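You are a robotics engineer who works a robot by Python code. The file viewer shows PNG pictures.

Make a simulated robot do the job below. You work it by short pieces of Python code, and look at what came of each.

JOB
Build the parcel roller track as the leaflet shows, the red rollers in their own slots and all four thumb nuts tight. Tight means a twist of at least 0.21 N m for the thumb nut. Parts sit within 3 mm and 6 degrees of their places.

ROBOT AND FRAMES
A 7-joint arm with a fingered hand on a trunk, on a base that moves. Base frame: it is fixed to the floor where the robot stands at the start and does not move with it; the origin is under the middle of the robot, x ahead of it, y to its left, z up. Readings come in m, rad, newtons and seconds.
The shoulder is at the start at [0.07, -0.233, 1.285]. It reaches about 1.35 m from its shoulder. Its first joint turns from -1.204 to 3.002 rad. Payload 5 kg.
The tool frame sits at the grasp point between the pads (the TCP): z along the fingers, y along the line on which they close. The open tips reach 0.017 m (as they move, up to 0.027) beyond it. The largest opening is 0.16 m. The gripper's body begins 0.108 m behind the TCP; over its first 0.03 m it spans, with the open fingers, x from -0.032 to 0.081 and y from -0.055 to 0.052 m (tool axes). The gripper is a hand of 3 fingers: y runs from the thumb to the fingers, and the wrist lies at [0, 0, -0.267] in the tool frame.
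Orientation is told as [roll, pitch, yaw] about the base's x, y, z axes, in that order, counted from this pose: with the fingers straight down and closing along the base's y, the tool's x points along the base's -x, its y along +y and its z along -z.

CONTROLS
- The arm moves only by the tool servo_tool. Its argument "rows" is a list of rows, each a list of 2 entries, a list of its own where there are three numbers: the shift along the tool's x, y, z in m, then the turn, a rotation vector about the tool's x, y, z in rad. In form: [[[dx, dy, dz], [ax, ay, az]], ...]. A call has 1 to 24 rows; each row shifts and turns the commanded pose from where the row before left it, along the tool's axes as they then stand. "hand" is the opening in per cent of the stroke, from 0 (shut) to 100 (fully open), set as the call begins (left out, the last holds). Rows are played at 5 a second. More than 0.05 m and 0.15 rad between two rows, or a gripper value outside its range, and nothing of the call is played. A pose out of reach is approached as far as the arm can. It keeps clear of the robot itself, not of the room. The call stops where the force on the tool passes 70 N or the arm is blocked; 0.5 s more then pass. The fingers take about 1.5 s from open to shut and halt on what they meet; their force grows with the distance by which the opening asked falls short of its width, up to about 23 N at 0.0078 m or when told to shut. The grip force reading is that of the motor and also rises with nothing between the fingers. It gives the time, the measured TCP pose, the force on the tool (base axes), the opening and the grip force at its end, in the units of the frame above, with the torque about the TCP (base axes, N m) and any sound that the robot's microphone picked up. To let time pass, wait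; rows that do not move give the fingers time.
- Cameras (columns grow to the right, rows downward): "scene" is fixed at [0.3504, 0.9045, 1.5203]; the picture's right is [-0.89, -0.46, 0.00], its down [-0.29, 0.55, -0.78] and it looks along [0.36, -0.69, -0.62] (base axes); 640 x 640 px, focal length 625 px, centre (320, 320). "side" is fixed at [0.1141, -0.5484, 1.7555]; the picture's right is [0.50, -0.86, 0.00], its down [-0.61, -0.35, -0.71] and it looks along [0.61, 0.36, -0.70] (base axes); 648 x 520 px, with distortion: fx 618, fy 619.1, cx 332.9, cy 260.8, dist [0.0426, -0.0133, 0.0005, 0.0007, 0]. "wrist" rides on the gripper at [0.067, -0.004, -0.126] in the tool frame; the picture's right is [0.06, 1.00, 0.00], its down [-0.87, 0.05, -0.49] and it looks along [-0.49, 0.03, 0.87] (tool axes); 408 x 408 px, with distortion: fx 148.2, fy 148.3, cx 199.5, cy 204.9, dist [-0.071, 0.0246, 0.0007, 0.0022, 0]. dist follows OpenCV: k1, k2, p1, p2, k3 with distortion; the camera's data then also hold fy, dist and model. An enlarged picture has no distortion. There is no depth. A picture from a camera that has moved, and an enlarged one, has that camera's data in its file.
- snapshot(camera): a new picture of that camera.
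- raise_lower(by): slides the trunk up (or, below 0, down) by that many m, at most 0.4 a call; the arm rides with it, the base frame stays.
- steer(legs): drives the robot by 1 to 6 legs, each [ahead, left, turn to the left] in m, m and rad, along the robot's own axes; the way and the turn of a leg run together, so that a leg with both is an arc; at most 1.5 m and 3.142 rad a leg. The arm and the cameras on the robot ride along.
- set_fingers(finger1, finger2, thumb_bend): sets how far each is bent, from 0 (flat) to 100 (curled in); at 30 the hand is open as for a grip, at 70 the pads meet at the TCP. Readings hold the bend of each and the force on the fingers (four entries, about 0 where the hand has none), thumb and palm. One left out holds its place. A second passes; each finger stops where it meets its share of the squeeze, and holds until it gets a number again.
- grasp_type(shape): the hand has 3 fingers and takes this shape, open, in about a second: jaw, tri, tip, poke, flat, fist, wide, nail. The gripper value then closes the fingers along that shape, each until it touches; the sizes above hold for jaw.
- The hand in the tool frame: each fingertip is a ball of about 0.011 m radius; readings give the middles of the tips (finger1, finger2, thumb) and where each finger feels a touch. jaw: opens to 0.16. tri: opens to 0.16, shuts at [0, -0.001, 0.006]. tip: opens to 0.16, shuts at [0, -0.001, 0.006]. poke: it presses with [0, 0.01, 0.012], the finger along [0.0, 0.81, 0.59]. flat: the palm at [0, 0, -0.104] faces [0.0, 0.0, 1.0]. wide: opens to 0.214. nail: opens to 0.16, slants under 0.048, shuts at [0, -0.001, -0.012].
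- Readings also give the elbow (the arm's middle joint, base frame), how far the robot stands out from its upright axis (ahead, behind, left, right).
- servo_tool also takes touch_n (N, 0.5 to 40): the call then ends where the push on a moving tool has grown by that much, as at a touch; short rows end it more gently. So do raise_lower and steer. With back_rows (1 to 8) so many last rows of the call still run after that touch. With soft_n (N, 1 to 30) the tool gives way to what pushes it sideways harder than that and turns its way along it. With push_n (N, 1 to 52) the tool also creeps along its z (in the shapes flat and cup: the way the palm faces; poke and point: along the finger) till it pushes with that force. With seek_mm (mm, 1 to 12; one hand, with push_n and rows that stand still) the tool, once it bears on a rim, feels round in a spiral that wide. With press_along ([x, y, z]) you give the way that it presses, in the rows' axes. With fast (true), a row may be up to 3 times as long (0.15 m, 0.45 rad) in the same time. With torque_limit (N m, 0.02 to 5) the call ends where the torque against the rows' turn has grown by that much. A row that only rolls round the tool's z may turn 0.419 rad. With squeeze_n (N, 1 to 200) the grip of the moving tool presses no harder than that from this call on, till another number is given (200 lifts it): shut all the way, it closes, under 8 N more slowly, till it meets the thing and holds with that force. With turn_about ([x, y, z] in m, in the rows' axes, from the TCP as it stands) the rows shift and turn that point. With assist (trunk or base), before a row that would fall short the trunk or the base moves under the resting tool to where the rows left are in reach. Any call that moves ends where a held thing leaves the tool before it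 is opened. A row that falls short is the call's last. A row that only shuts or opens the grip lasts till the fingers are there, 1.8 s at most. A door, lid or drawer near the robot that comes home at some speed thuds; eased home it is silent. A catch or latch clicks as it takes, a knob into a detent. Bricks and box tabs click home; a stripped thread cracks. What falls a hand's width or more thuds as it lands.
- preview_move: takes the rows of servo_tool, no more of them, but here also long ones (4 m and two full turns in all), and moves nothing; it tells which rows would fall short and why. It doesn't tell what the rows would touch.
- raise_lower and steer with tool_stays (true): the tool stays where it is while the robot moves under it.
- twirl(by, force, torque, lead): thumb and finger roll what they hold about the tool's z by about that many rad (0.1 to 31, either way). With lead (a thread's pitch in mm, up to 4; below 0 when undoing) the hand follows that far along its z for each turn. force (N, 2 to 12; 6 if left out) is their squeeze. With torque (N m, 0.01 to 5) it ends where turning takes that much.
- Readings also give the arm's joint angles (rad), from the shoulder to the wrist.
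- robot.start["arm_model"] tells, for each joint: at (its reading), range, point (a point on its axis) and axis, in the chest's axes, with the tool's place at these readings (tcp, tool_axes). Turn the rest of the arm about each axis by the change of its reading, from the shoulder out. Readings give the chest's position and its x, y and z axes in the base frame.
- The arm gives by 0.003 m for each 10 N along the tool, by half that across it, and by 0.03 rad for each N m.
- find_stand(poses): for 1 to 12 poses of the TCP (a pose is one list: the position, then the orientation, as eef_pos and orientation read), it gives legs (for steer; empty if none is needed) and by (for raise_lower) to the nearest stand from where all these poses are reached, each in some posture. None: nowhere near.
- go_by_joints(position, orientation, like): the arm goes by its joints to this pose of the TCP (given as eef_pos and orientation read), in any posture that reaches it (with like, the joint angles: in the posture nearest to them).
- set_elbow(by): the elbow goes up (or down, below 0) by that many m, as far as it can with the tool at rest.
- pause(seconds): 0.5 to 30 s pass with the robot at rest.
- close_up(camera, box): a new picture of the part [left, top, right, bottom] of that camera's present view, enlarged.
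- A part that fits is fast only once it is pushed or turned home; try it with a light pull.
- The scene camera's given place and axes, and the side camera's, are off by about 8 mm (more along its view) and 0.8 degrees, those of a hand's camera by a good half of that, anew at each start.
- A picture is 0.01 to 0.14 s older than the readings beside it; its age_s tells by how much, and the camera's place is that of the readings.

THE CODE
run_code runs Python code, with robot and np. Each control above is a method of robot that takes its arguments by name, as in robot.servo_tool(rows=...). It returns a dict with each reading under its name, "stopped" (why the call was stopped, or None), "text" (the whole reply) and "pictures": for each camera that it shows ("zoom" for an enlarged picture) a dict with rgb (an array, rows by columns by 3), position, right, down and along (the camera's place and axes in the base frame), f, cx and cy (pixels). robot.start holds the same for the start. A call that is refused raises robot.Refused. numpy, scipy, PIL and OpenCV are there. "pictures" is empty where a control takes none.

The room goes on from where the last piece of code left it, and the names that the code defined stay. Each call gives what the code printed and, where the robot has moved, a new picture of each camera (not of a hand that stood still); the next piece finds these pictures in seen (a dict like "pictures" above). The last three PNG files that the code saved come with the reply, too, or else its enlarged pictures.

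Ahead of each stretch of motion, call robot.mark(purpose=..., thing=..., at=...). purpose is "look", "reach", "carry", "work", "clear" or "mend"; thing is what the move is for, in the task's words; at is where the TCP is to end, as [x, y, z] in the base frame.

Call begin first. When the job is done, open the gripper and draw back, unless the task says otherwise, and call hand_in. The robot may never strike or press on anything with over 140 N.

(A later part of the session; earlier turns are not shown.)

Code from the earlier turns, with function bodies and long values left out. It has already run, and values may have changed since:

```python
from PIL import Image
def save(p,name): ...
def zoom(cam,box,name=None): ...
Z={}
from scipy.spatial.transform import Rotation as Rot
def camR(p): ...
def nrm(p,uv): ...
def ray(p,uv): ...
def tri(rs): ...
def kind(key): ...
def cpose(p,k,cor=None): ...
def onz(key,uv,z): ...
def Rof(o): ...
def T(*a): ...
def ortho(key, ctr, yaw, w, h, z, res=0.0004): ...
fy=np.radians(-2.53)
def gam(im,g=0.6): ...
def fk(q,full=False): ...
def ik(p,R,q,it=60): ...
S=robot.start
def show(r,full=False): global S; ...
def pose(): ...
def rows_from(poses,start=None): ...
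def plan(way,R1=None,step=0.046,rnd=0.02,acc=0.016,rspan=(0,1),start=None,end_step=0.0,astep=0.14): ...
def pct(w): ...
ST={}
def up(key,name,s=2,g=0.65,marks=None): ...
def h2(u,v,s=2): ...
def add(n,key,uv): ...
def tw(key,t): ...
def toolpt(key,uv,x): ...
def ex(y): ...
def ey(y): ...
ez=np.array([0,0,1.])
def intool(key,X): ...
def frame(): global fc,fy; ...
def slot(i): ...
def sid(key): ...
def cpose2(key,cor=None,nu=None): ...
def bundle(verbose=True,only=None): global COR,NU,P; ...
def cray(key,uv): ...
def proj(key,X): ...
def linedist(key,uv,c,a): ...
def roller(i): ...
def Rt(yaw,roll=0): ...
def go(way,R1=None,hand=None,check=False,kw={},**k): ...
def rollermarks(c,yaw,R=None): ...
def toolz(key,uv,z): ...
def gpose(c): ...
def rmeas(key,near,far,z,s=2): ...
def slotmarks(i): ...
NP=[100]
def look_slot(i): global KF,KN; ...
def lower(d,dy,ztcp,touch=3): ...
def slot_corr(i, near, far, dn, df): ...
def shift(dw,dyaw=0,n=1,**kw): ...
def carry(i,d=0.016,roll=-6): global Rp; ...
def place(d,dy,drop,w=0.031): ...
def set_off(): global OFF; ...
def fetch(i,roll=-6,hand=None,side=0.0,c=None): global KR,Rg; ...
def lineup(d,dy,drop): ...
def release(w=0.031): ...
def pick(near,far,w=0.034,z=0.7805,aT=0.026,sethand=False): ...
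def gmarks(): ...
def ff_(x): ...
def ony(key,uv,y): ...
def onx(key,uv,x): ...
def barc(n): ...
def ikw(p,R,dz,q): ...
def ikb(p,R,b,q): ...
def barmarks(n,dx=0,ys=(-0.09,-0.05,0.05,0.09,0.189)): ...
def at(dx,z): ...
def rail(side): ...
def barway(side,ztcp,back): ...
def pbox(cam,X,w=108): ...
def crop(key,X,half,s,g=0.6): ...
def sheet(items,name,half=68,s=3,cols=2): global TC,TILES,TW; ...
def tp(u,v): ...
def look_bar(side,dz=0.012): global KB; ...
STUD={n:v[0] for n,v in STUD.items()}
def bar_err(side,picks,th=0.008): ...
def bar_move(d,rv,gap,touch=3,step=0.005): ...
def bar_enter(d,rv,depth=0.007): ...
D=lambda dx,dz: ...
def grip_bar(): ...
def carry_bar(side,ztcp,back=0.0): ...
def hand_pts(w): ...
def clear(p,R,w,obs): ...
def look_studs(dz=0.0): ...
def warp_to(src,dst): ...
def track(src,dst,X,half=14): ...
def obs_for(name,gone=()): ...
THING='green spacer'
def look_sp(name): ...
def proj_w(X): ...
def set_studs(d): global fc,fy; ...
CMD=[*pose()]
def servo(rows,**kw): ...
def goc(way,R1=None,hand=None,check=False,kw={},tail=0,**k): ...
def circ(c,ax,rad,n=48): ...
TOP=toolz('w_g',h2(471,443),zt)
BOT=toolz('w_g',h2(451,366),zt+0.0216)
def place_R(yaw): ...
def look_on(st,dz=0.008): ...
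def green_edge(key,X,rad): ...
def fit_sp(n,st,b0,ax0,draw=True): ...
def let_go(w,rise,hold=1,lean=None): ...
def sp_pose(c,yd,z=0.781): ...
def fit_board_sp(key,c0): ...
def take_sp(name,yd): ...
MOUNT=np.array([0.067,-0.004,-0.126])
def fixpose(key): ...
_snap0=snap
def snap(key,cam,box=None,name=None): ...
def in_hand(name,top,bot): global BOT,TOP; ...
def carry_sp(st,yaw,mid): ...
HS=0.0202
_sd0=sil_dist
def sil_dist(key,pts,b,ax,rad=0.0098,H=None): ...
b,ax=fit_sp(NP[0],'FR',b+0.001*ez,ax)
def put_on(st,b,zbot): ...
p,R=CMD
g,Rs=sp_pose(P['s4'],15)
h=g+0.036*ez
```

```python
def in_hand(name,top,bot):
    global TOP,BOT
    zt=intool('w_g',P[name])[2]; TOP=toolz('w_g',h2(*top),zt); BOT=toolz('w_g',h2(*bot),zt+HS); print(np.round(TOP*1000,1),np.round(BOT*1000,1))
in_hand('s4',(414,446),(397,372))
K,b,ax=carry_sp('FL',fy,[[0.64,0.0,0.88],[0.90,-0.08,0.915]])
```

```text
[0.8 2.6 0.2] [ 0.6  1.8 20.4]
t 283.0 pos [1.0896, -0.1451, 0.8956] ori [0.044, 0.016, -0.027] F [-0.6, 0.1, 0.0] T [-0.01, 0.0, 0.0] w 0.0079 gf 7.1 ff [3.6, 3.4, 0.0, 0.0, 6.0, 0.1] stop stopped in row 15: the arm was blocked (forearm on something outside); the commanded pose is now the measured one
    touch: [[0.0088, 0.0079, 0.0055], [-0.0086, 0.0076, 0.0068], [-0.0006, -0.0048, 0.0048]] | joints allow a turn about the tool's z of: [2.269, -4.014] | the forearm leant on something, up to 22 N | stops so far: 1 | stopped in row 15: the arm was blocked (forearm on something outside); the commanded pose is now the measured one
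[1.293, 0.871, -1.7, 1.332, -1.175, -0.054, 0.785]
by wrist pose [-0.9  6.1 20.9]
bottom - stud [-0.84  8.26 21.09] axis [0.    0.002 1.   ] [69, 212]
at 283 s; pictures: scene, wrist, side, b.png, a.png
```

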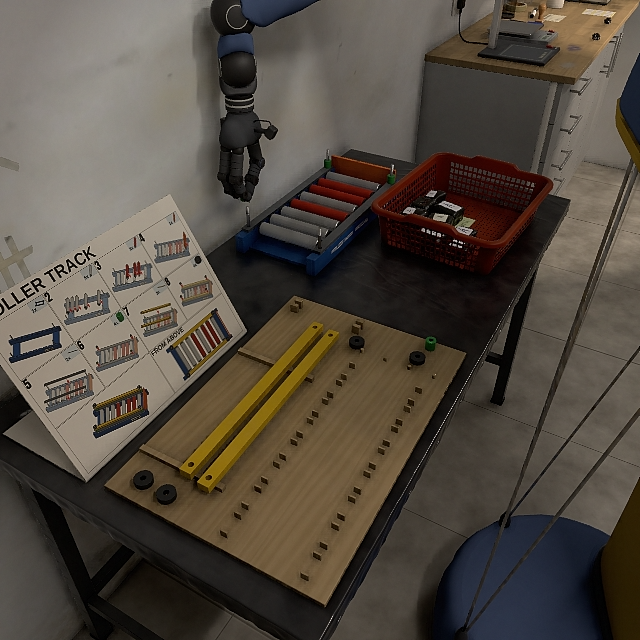

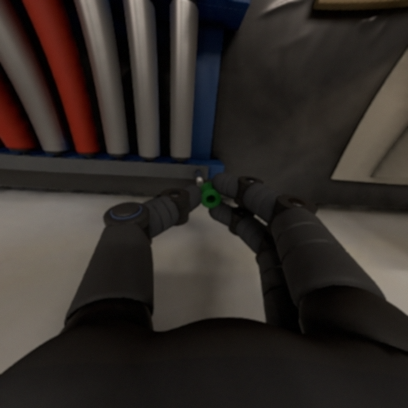

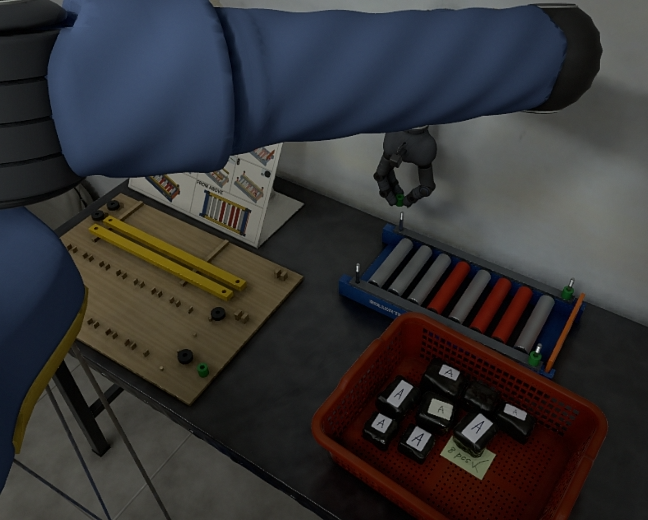

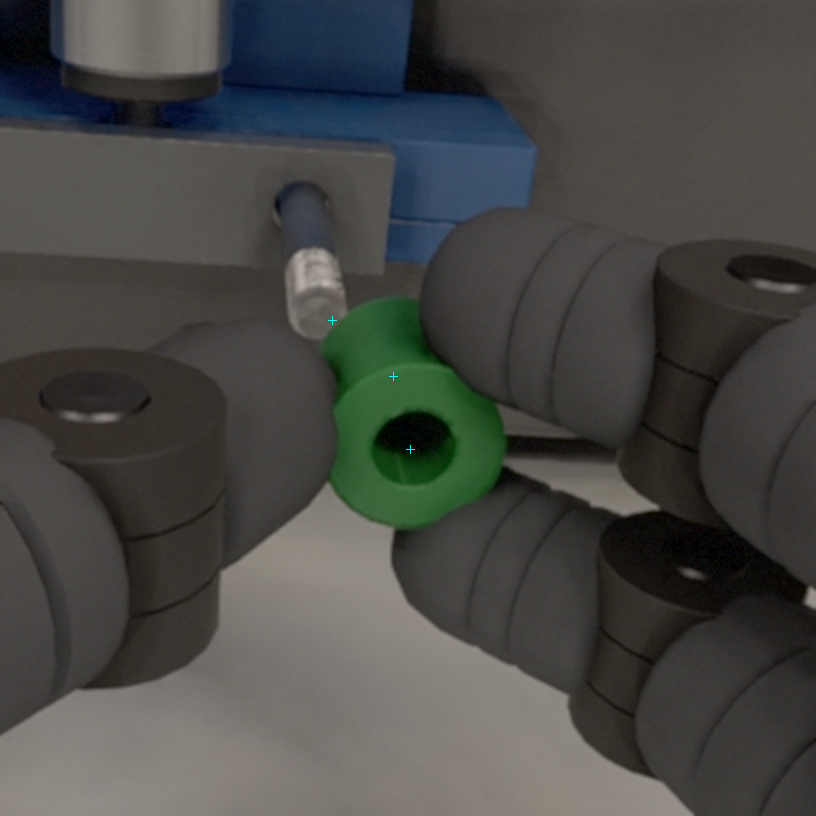

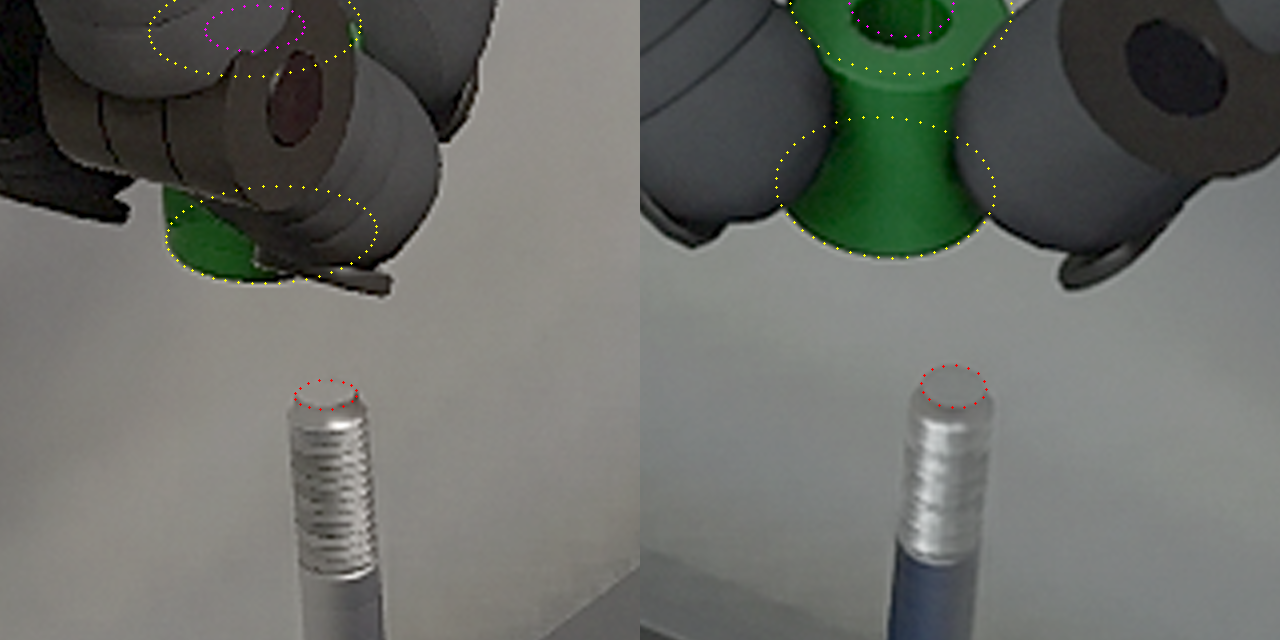

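```python
print(S['elbow'],S['chest position'],S['chest axes'],S['stands out'])
def links(S_=None):
    S_=S_ or S; x,Rx,pts,axs=fk(np.array(S_['joint angles']),True); C=np.array(S_['chest axes']).T; c=np.array(S_['chest position'])
    return c+C@x,[c+C@q for q in pts],[C@a for a in axs]
x,pts,axs=links(); print(x,S['eef_pos'])
for q,a in zip(pts,axs): print(np.round(q,4),np.round(a,3))
snap('sc_w','scene',[130,0,330,200]); up('sc_w','a.png',2,marks=pts[4:])
snap('w_w','wrist'); up('w_w','b.png',2)
```

```text
[0.7911, -0.4151, 1.4221] [0.1839, 0.0554, 1.5308] [[0.954, 0.2997, -0.0045], [-0.2996, 0.954, 0.0052], [0.0059, -0.0036, 1.0]] [0.879, 0.28, 0.28, 0.731]
[ 1.0877 -0.1454  0.8976] [1.0896, -0.1451, 0.8956]
[ 0.2903 -0.0642  1.5304] [ 0.3   -0.954 -0.006]
[ 0.3166 -0.1481  1.5299] [-0.264 -0.077 -0.961]
[ 0.4547 -0.2396  1.4993] [ 0.82  -0.543 -0.182]
[ 0.7946 -0.4224  1.4154] [0.328 0.184 0.927]
[ 1.0963 -0.1665  1.2578] [ 0.685 -0.722 -0.099]
[ 1.0915 -0.1583  1.1641] [0.727 0.687 0.022]
[ 1.0907 -0.1556  1.1092] [-0.015  0.048 -0.999]
at 283 s; pictures: a.png, b.png
```

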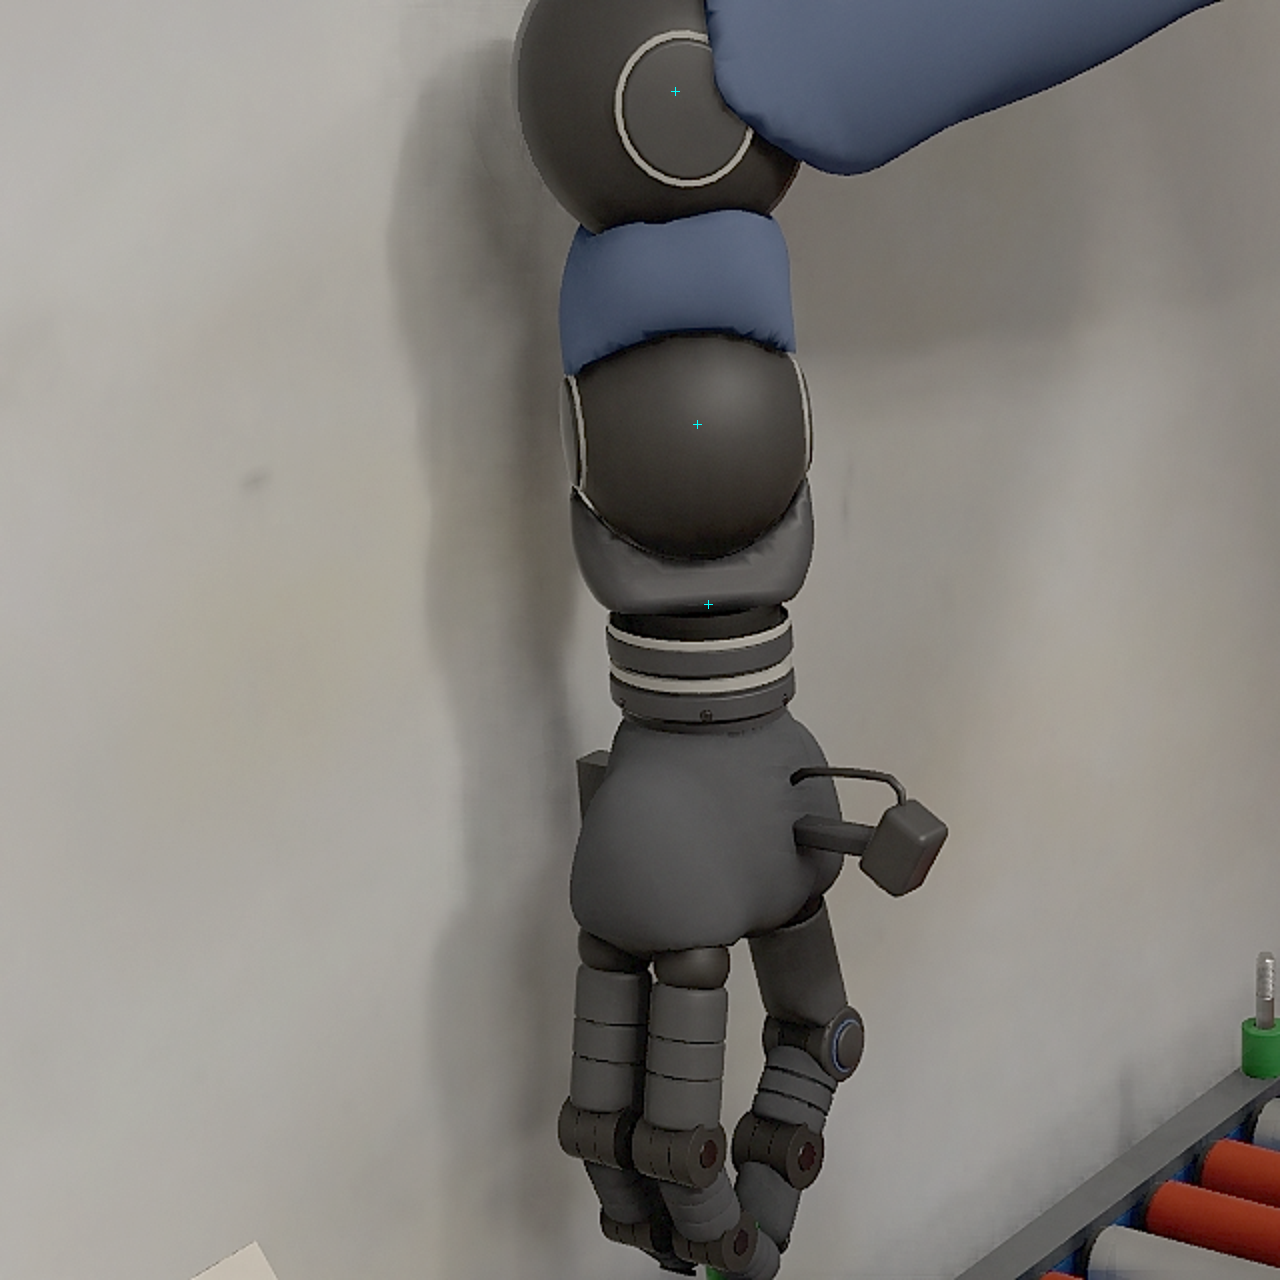

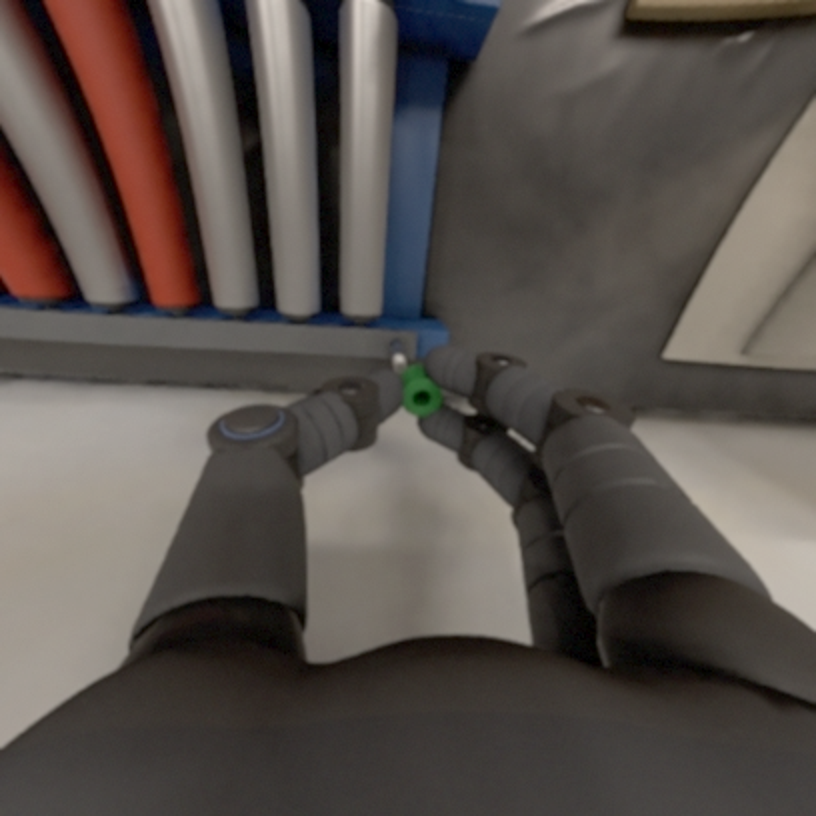

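```python
snap('w_w2','wrist',[20,150,140,270]); snap('w_w3','wrist',[290,150,408,268])
im=np.hstack([gam(np.asarray(Z[k]['rgb']),0.6) for k in('w_w2','w_w3')]); Image.fromarray(im).resize((1632,816),Image.BICUBIC).save('a.png')
for uv in((50,378),(200,386),(700,412),(800,419)): print(np.round(onz('w_w',h2(*uv),0.7505),4))
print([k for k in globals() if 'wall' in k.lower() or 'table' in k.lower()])
```

```text
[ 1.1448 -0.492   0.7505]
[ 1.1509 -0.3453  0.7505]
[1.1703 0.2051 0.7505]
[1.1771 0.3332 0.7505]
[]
at 283 s; pictures: a.png
```

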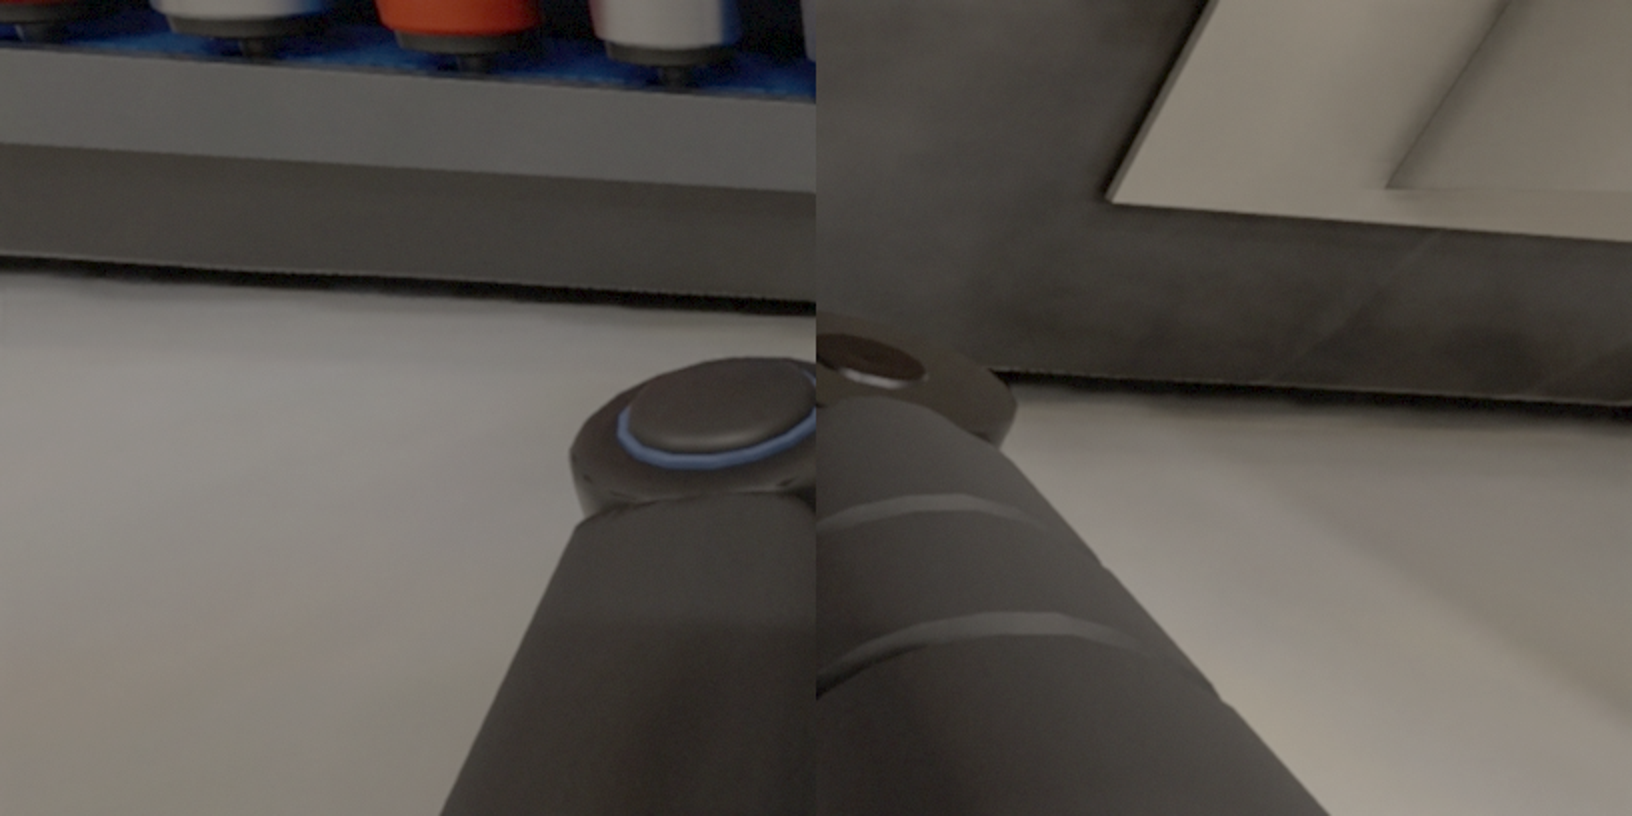

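```python
def put_on(st,b,zbot,rv=np.zeros(3),pt=None,touch=4):
    p,R=CMD; pt=BOT if pt is None else pt; R2=Rot.from_rotvec(rv).as_matrix()@R; d=STUD[st]-b-(R2-R)@pt; gap=-d[2]; d[2]=0
    n=max(2,int(np.ceil(np.hypot(np.linalg.norm(d),gap-0.003)/0.0045))); Q=[]
    for i in range(1,n+1):
        f_=min(1,i/(n-0.5)); Q.append((p+d*f_-ez*(gap-0.003)*i/n,Rot.from_rotvec(rv*f_).as_matrix()@R))
    q=Q[-1][0]; left=STUD[st][2]+0.003-zbot
    for s in (0.0018,0.0018,0.0018,0.0025,0.0035): q=q-s*ez; left-=s; Q.append((q,R2))
    m=int(np.ceil((left-0.002)/0.005))
    for i in range(m): q=q-(left-0.002)/m*ez; Q.append((q,R2))
    Q.append((q-0.002*ez,R2))
    return servo(rows_from(Q,tuple(CMD)),touch_n=touch)
b=STUD['FL']+np.array([-0.0006,0.00805,0.021])
robot.mark(purpose='carry',thing=THING,at=(STUD['FL']-0.029*ez).tolist())
r=put_on('FL',b,0.8075,rv=np.array([0,-0.012,0]))
K=look_on('FL',-0.025)
```

```text
t 287.6 pos [1.0918, -0.1529, 0.825] ori [0.048, 0.008, -0.026] F [-0.2, 0.1, -0.6] T [0.0, -0.03, -0.02] w 0.0078 gf 6.9 ff [4.1, 3.9, 0.0, 0.0, 6.2, 0.0] stop None
    touch: [[0.0088, 0.0085, 0.0058], [-0.008, 0.0078, 0.0058], [-0.0002, -0.0049, 0.0052]] | joints allow a turn about the tool's z of: [2.443, -4.014] | the forearm leant on something, up to 12 N | stops so far: 1
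    meas-cmd [ 1.8  0.3 -1.1] [4. 4. 1.]
at 288 s; pictures: scene, wrist, side, a.png, b.png
```

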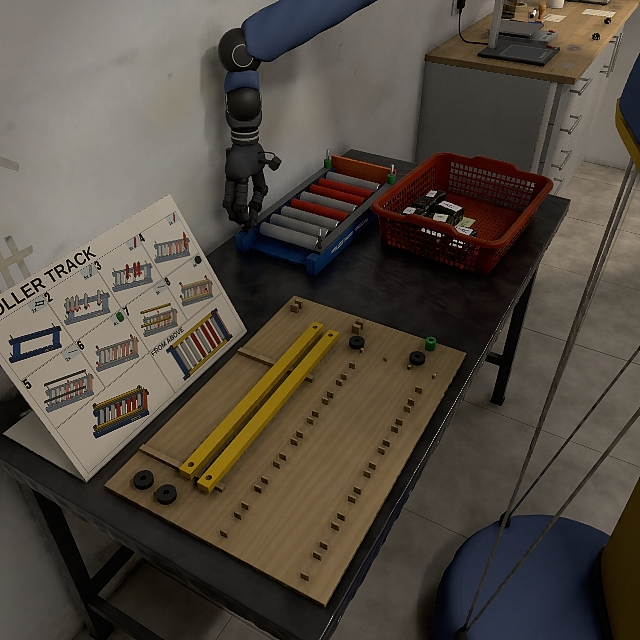

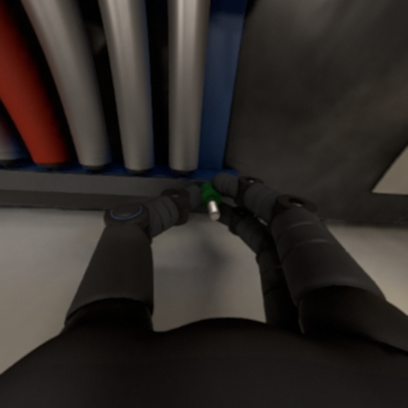

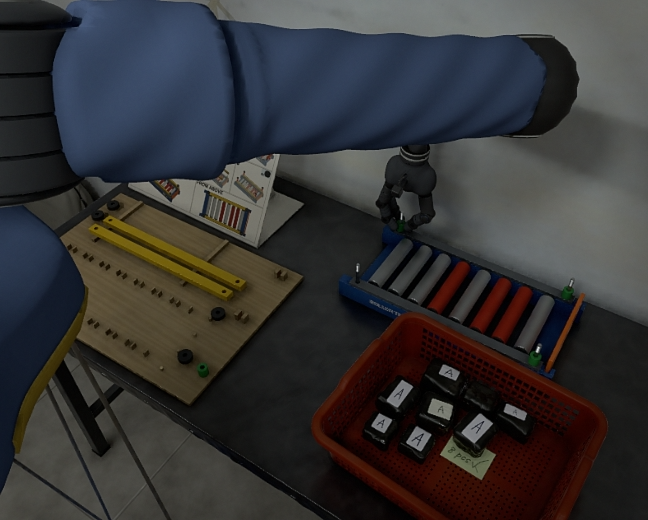

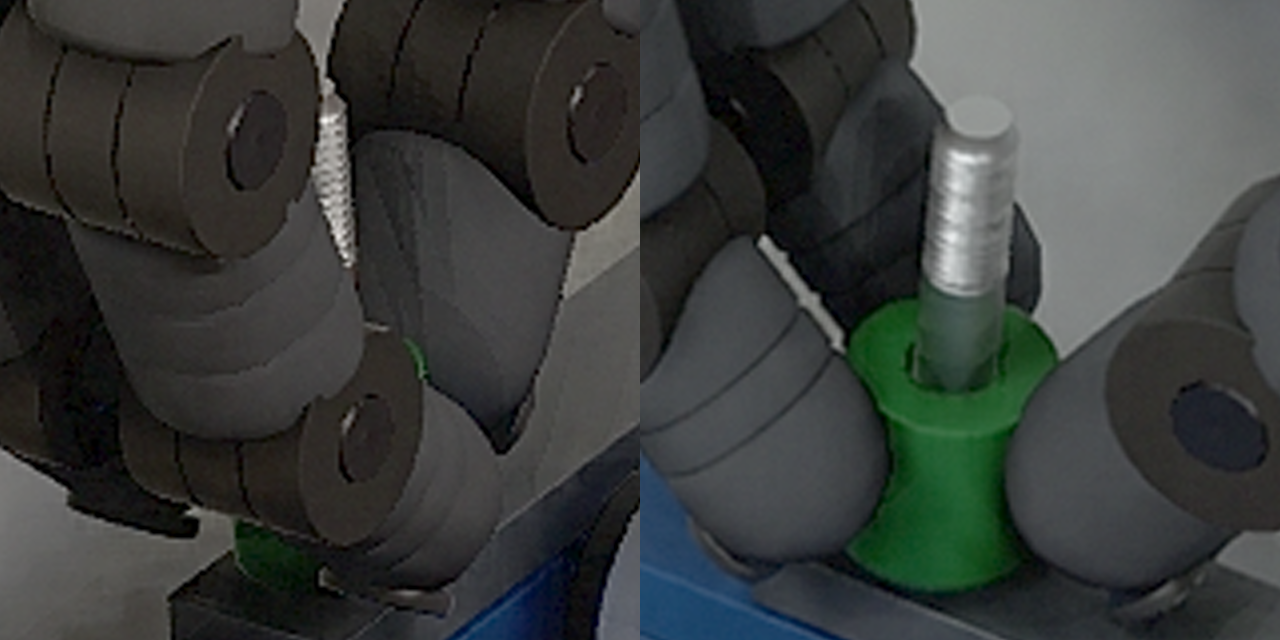

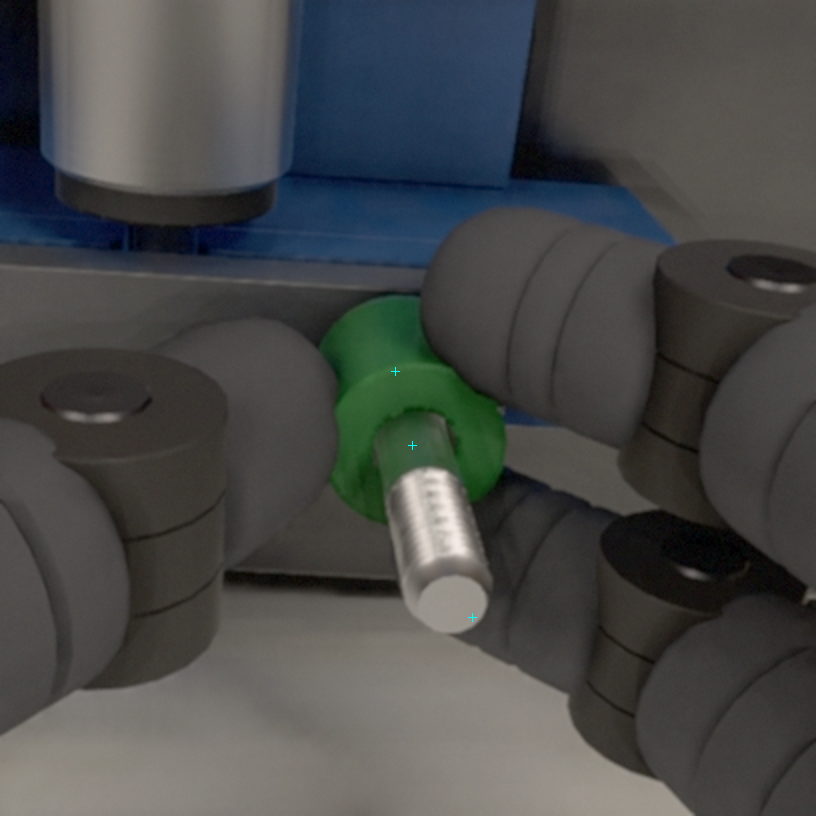

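```python
wn=np.array([np.cos(-0.0385),np.sin(-0.0385),0]); w0=np.array([1.1509,-0.3453,0])
def wall_info(s):
    x,pts,axs=links(s); off=np.array(s['eef_pos'])-x
    f_=pts[4]-pts[3]; f_/=np.linalg.norm(f_)
    return 'tcp %s j5 d %.4f ax.n %.2f fore.n %.2f z %.3f | j6 d %.4f ax.n %.2f'%(np.round(s['eef_pos'],3),(w0-pts[4]-off)@wn,axs[4]@wn,f_@wn,pts[4][2],(w0-pts[5]-off)@wn,axs[5]@wn)
seen_=set()
for k,s in ST.items():
    if 'eef_pos' in s and s['eef_pos'][0]>1.05 and s['clock'] not in seen_ and 'chest axes' in s:
        seen_.add(s['clock']); print(s['clock'],wall_info(s),[a for a in s if 'leant' in a])
snap('sc_w','scene',[180,0,300,120]); x,pts,axs=links(); up('sc_w','a.png',2,marks=[pts[4],pts[5],pts[4]+0.05*axs[4],pts[4]-0.05*axs[4]])
```

```text
170.2 tcp [ 1.079 -0.339  0.877] j5 d 0.0716 ax.n 0.56 fore.n 0.77 z 1.241 | j6 d 0.0717 ax.n 0.83 []
171.9 tcp [ 1.088 -0.341  0.866] j5 d 0.0624 ax.n 0.55 fore.n 0.78 z 1.230 | j6 d 0.0623 ax.n 0.84 []
173.2 tcp [ 1.088 -0.342  0.858] j5 d 0.0636 ax.n 0.55 fore.n 0.77 z 1.221 | j6 d 0.0630 ax.n 0.83 []
176.5 tcp [ 1.089 -0.339  0.827] j5 d 0.0640 ax.n 0.54 fore.n 0.76 z 1.191 | j6 d 0.0631 ax.n 0.84 []
271.5 tcp [ 1.077 -0.533  0.89 ] j5 d 0.0599 ax.n 0.25 fore.n 0.89 z 1.251 | j6 d 0.0586 ax.n 0.97 []
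264.9 tcp [ 1.081 -0.529  0.892] j5 d 0.0559 ax.n 0.25 fore.n 0.89 z 1.253 | j6 d 0.0543 ax.n 0.97 []
267.8 tcp [ 1.076 -0.534  0.859] j5 d 0.0615 ax.n 0.25 fore.n 0.87 z 1.220 | j6 d 0.0597 ax.n 0.97 []
283.0 tcp [ 1.09  -0.145  0.896] j5 d 0.0595 ax.n 0.71 fore.n 0.68 z 1.258 | j6 d 0.0646 ax.n 0.70 ['the forearm leant on something, up to 22 N']
287.6 tcp [ 1.092 -0.153  0.825] j5 d 0.0608 ax.n 0.67 fore.n 0.69 z 1.187 | j6 d 0.0653 ax.n 0.74 ['the forearm leant on something, up to 12 N']
at 288 s; pictures: a.png
```

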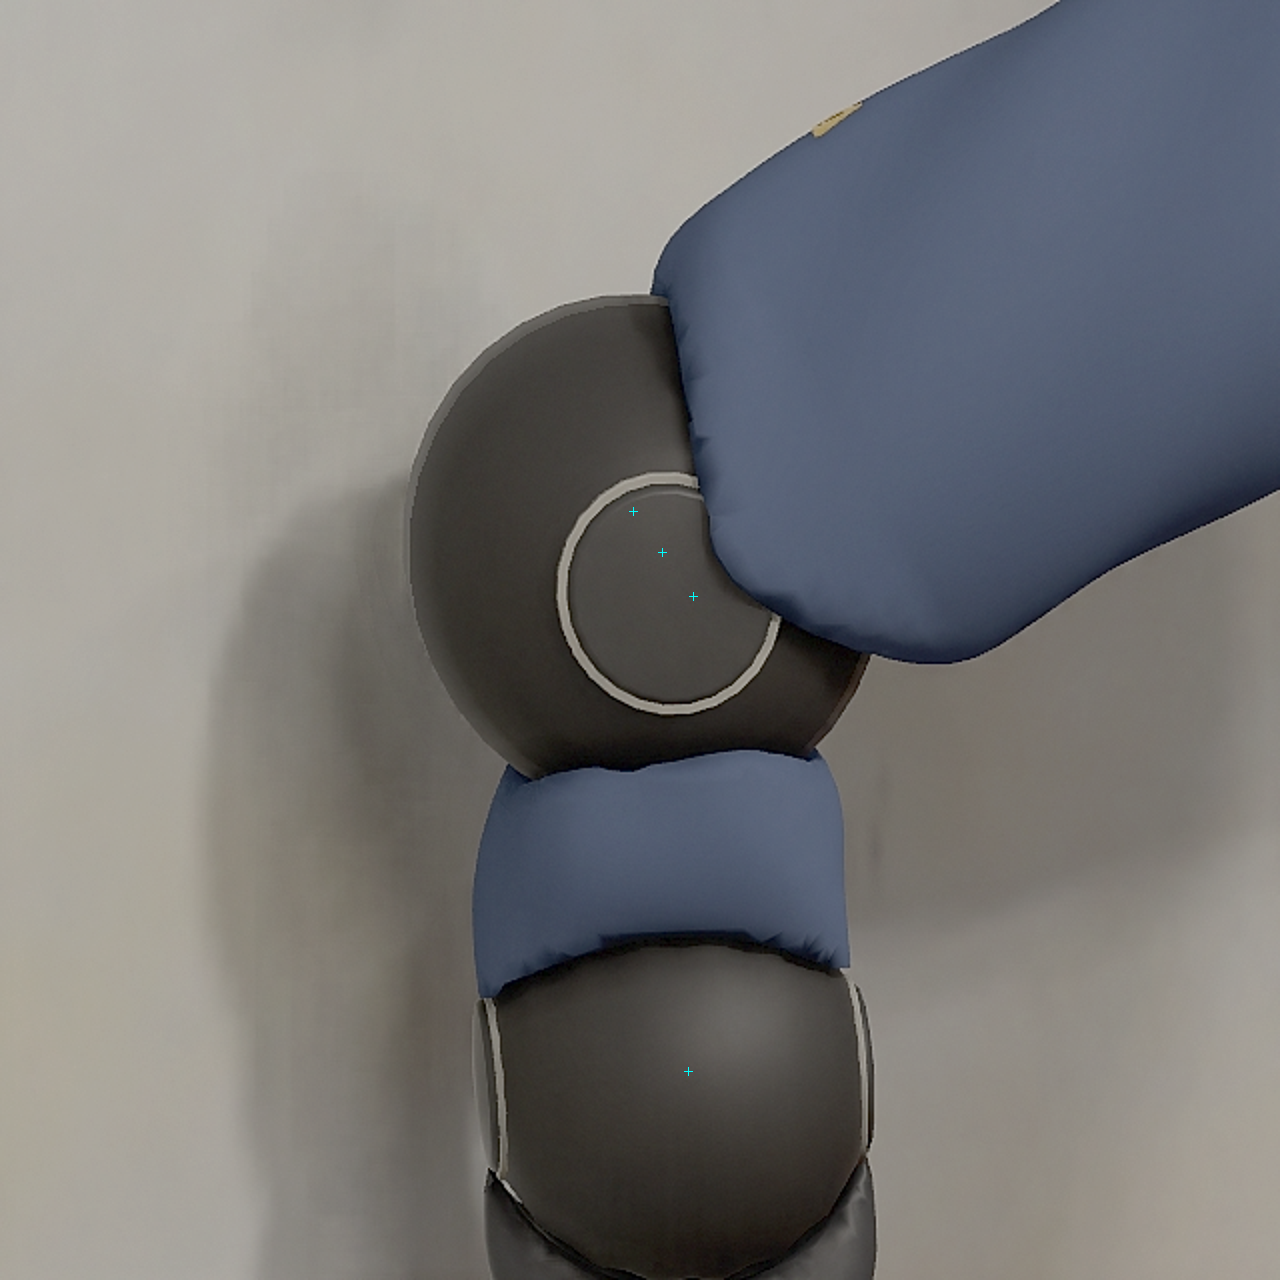

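```python
p,R=CMD; e=p+0.056*ez-0.003*ex(fy)
robot.mark(purpose='clear',thing=THING,at=e.tolist())
L=lambda a:Rot.from_rotvec(a*ey(fy)).as_matrix()
Q=[(p,L(-0.008)@R),(p+0.001*ez,L(-0.016)@R)]
Q+=plan([e],L(-0.04)@R,start=Q[-1],acc=0.008)
servo(rows_from(Q,tuple(CMD)),hand=pct(0.019))
snap('sc_c','scene',pbox('sc0',STUD['FL']-0.03*ez)); up('sc_c','c.png',1)
g,Rs=sp_pose(P['s3'],90); h=g+0.038*ez
robot.mark(purpose='reach',thing=THING,at=g.tolist())
goc([[1.04,-0.13,0.905],[0.76,-0.04,0.91],[h[0]+0.02,h[1]-0.005,0.87],h+0.02*ez,h],Rs,hand=pct(0.024),check=True,step=0.049,acc=0.009,rnd=0.02,rspan=(0.12,0.95))
print(take_sp('s3',90))
```

```text
t 289.3 pos [1.0898, -0.1554, 0.8817] ori [0.052, -0.032, -0.027] F [-0.1, -0.2, -0.3] T [0.01, -0.01, 0.01] w 0.019 gf 0.1 ff [0.1, 0.1, 0.0, 0.1, 0.0, 0.0] stop None
    joints allow a turn about the tool's z of: [2.269, -4.014] | stops so far: 1
    meas-cmd [ 2.8 -2.4 -0.4] [8. 4. 0.]
t 293.6 pos [0.5802, 0.0178, 0.8201] ori [0.042, -0.005, 1.578] F [-0.1, -0.3, 0.1] T [0.01, -0.01, 0.01] w 0.0247 gf 0.1 ff [0.1, 0.0, 0.1, 0.1, 0.1, 0.0] stop None
    joints allow a turn about the tool's z of: [2.793, -3.142] | stops so far: 1
    meas-cmd [-0.4 -0.1  1.1] [5. 2. 7.]
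seen [ 1.1  0.7 -0. ] 0.9705882352941176
t 296.5 pos [0.5823, 0.0168, 0.7811] ori [0.042, -0.007, 1.575] F [-0.6, 0.3, -0.7] T [-0.01, 0.02, 0.02] w 0.0247 gf 0.2 ff [0.0, 0.0, 0.0, 0.1, 0.0, 0.1] stop None
    joints allow a turn about the tool's z of: [2.967, -3.142] | stops so far: 1
    meas-cmd [ 1.1 -1.4  0.1] [7. 2. 4.]
t 298.2 pos [0.5822, 0.0168, 0.7812] ori [0.042, -0.007, 1.576] F [-0.3, -0.2, 1.5] T [-0.02, -0.02, 0.04] w 0.0083 gf 5.0 ff [1.9, 2.5, 0.0, 0.1, 4.0, 0.0] stop None
    mean force: [-0.03, 0.02, 0.25] | touch: [[0.0079, 0.0081, 0.0064], [-0.0093, 0.0082, 0.0066], [0.0009, -0.0057, 0.005]] | joints allow a turn about the tool's z of: [2.967, -3.142] | stops so far: 1
    meas-cmd [ 1.  -1.4  0.2] [7. 2. 5.]
[[0.0149, 0.0138, 0.0064], [-0.0146, 0.0138, 0.0063], [-0.0006, -0.0159, 0.0038]]
True
at 298 s; pictures: scene, wrist, side, c.png, b.png, a.png
```

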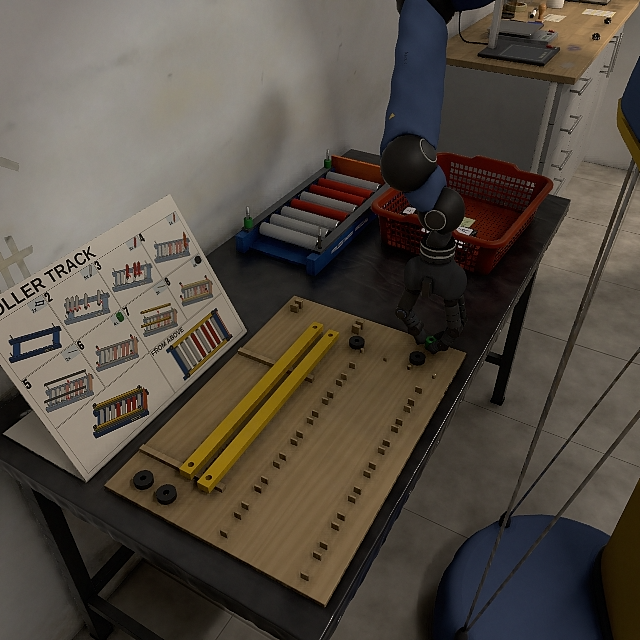

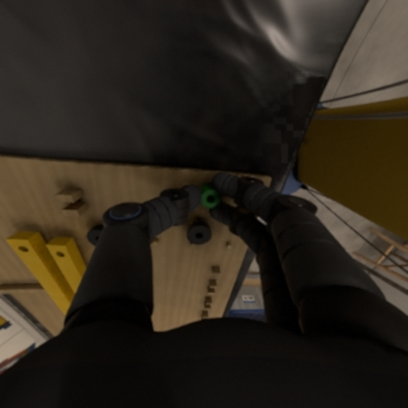

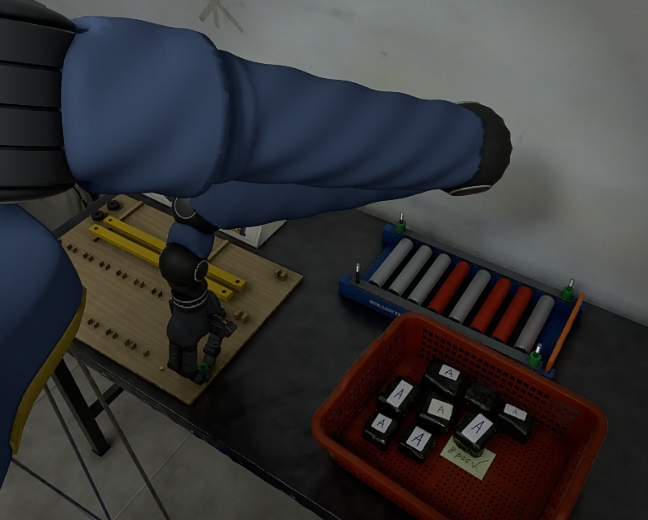

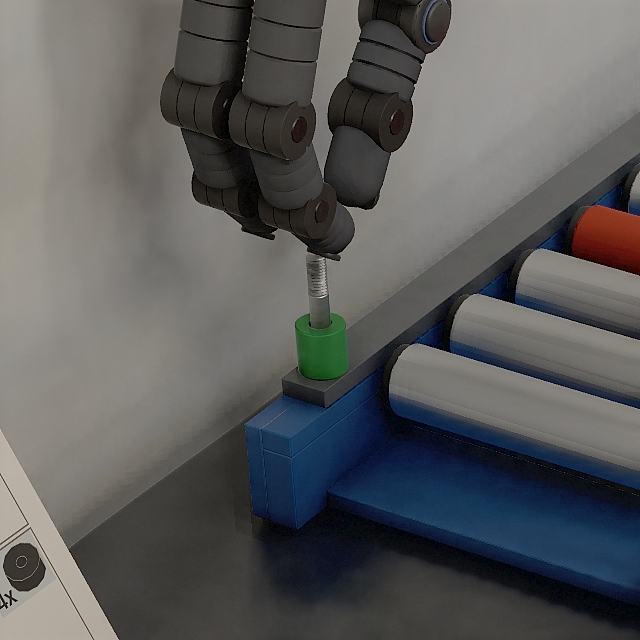

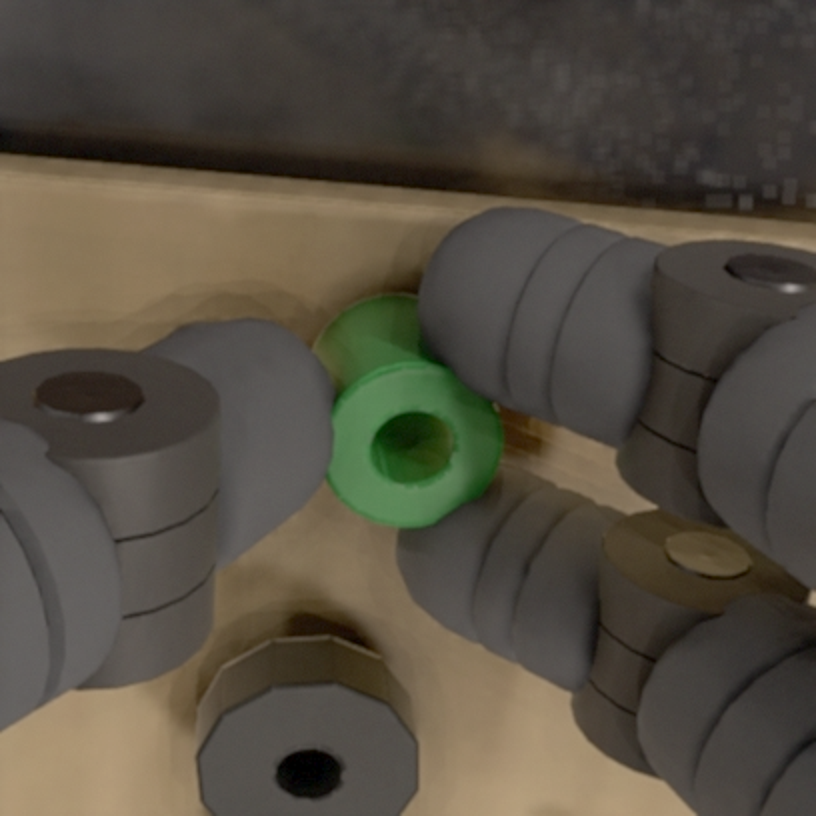

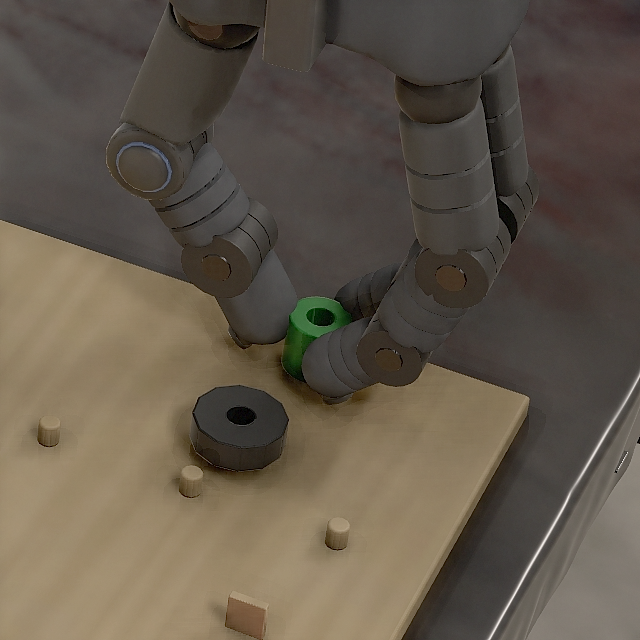

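```python
def carry_sp(st,yaw,mid):
    Rp=place_R(yaw); tgt=STUD[st]-Rp@BOT; h=tgt+0.009*ez
    robot.mark(purpose='carry',thing=THING,at=(tgt-0.049*ez).tolist())
    p=CMD[0]; m=np.array(mid[-1]); u=(m-h); u[2]=0; u/=np.linalg.norm(u)
    goc([p+0.045*ez]+mid+[h+0.03*u+0.030*ez,h+0.015*ez,h],Rp,check=True,step=0.049,acc=0.009,rnd=0.018,rspan=(0.1,0.92)); print(S['joint angles'])
    K=look_on(st); p=np.array(ST[K]['eef_pos']); R=pose()[1]; print('by wrist pose',np.round((p+R@BOT-STUD[st])*1000,1))
    b,ax=fit_sp(NP[0],st,p+R@BOT,R@(TOP-BOT)/HS); return K,b,ax
in_hand('s3',(412,446),(391,369))
K,b,ax=carry_sp('NL',fy,[[0.66,-0.02,0.885],[0.78,-0.08,0.915]])
```

```text
[0.4 2.5 1. ] [ 0.6  1.2 21.2]
t 302.5 pos [0.9021, -0.1468, 0.8859] ori [0.069, -0.007, -0.037] F [-0.8, -0.8, -0.5] T [0.01, -0.01, -0.01] w 0.0083 gf 6.5 ff [2.8, 3.5, 0.0, 0.0, 5.5, 0.0] stop None
    touch: [[0.0095, 0.0081, 0.0063], [-0.0088, 0.0085, 0.0069], [0.001, -0.006, 0.0049]] | joints allow a turn about the tool's z of: [1.92, -4.189] | stops so far: 1
    meas-cmd [ 2.  -2.8 -0.1] [2. 1. 1.]
[1.229, 1.08, -1.74, 1.843, -1.086, -0.255, 1.04]
by wrist pose [ 2.1 -1.5 10.6]
bottom - stud [ 2.89 -0.51 10.76] axis [ 0.028 -0.001  1.   ] [88, 230]
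at 303 s; pictures: scene, wrist, side, b.png, a.png
```

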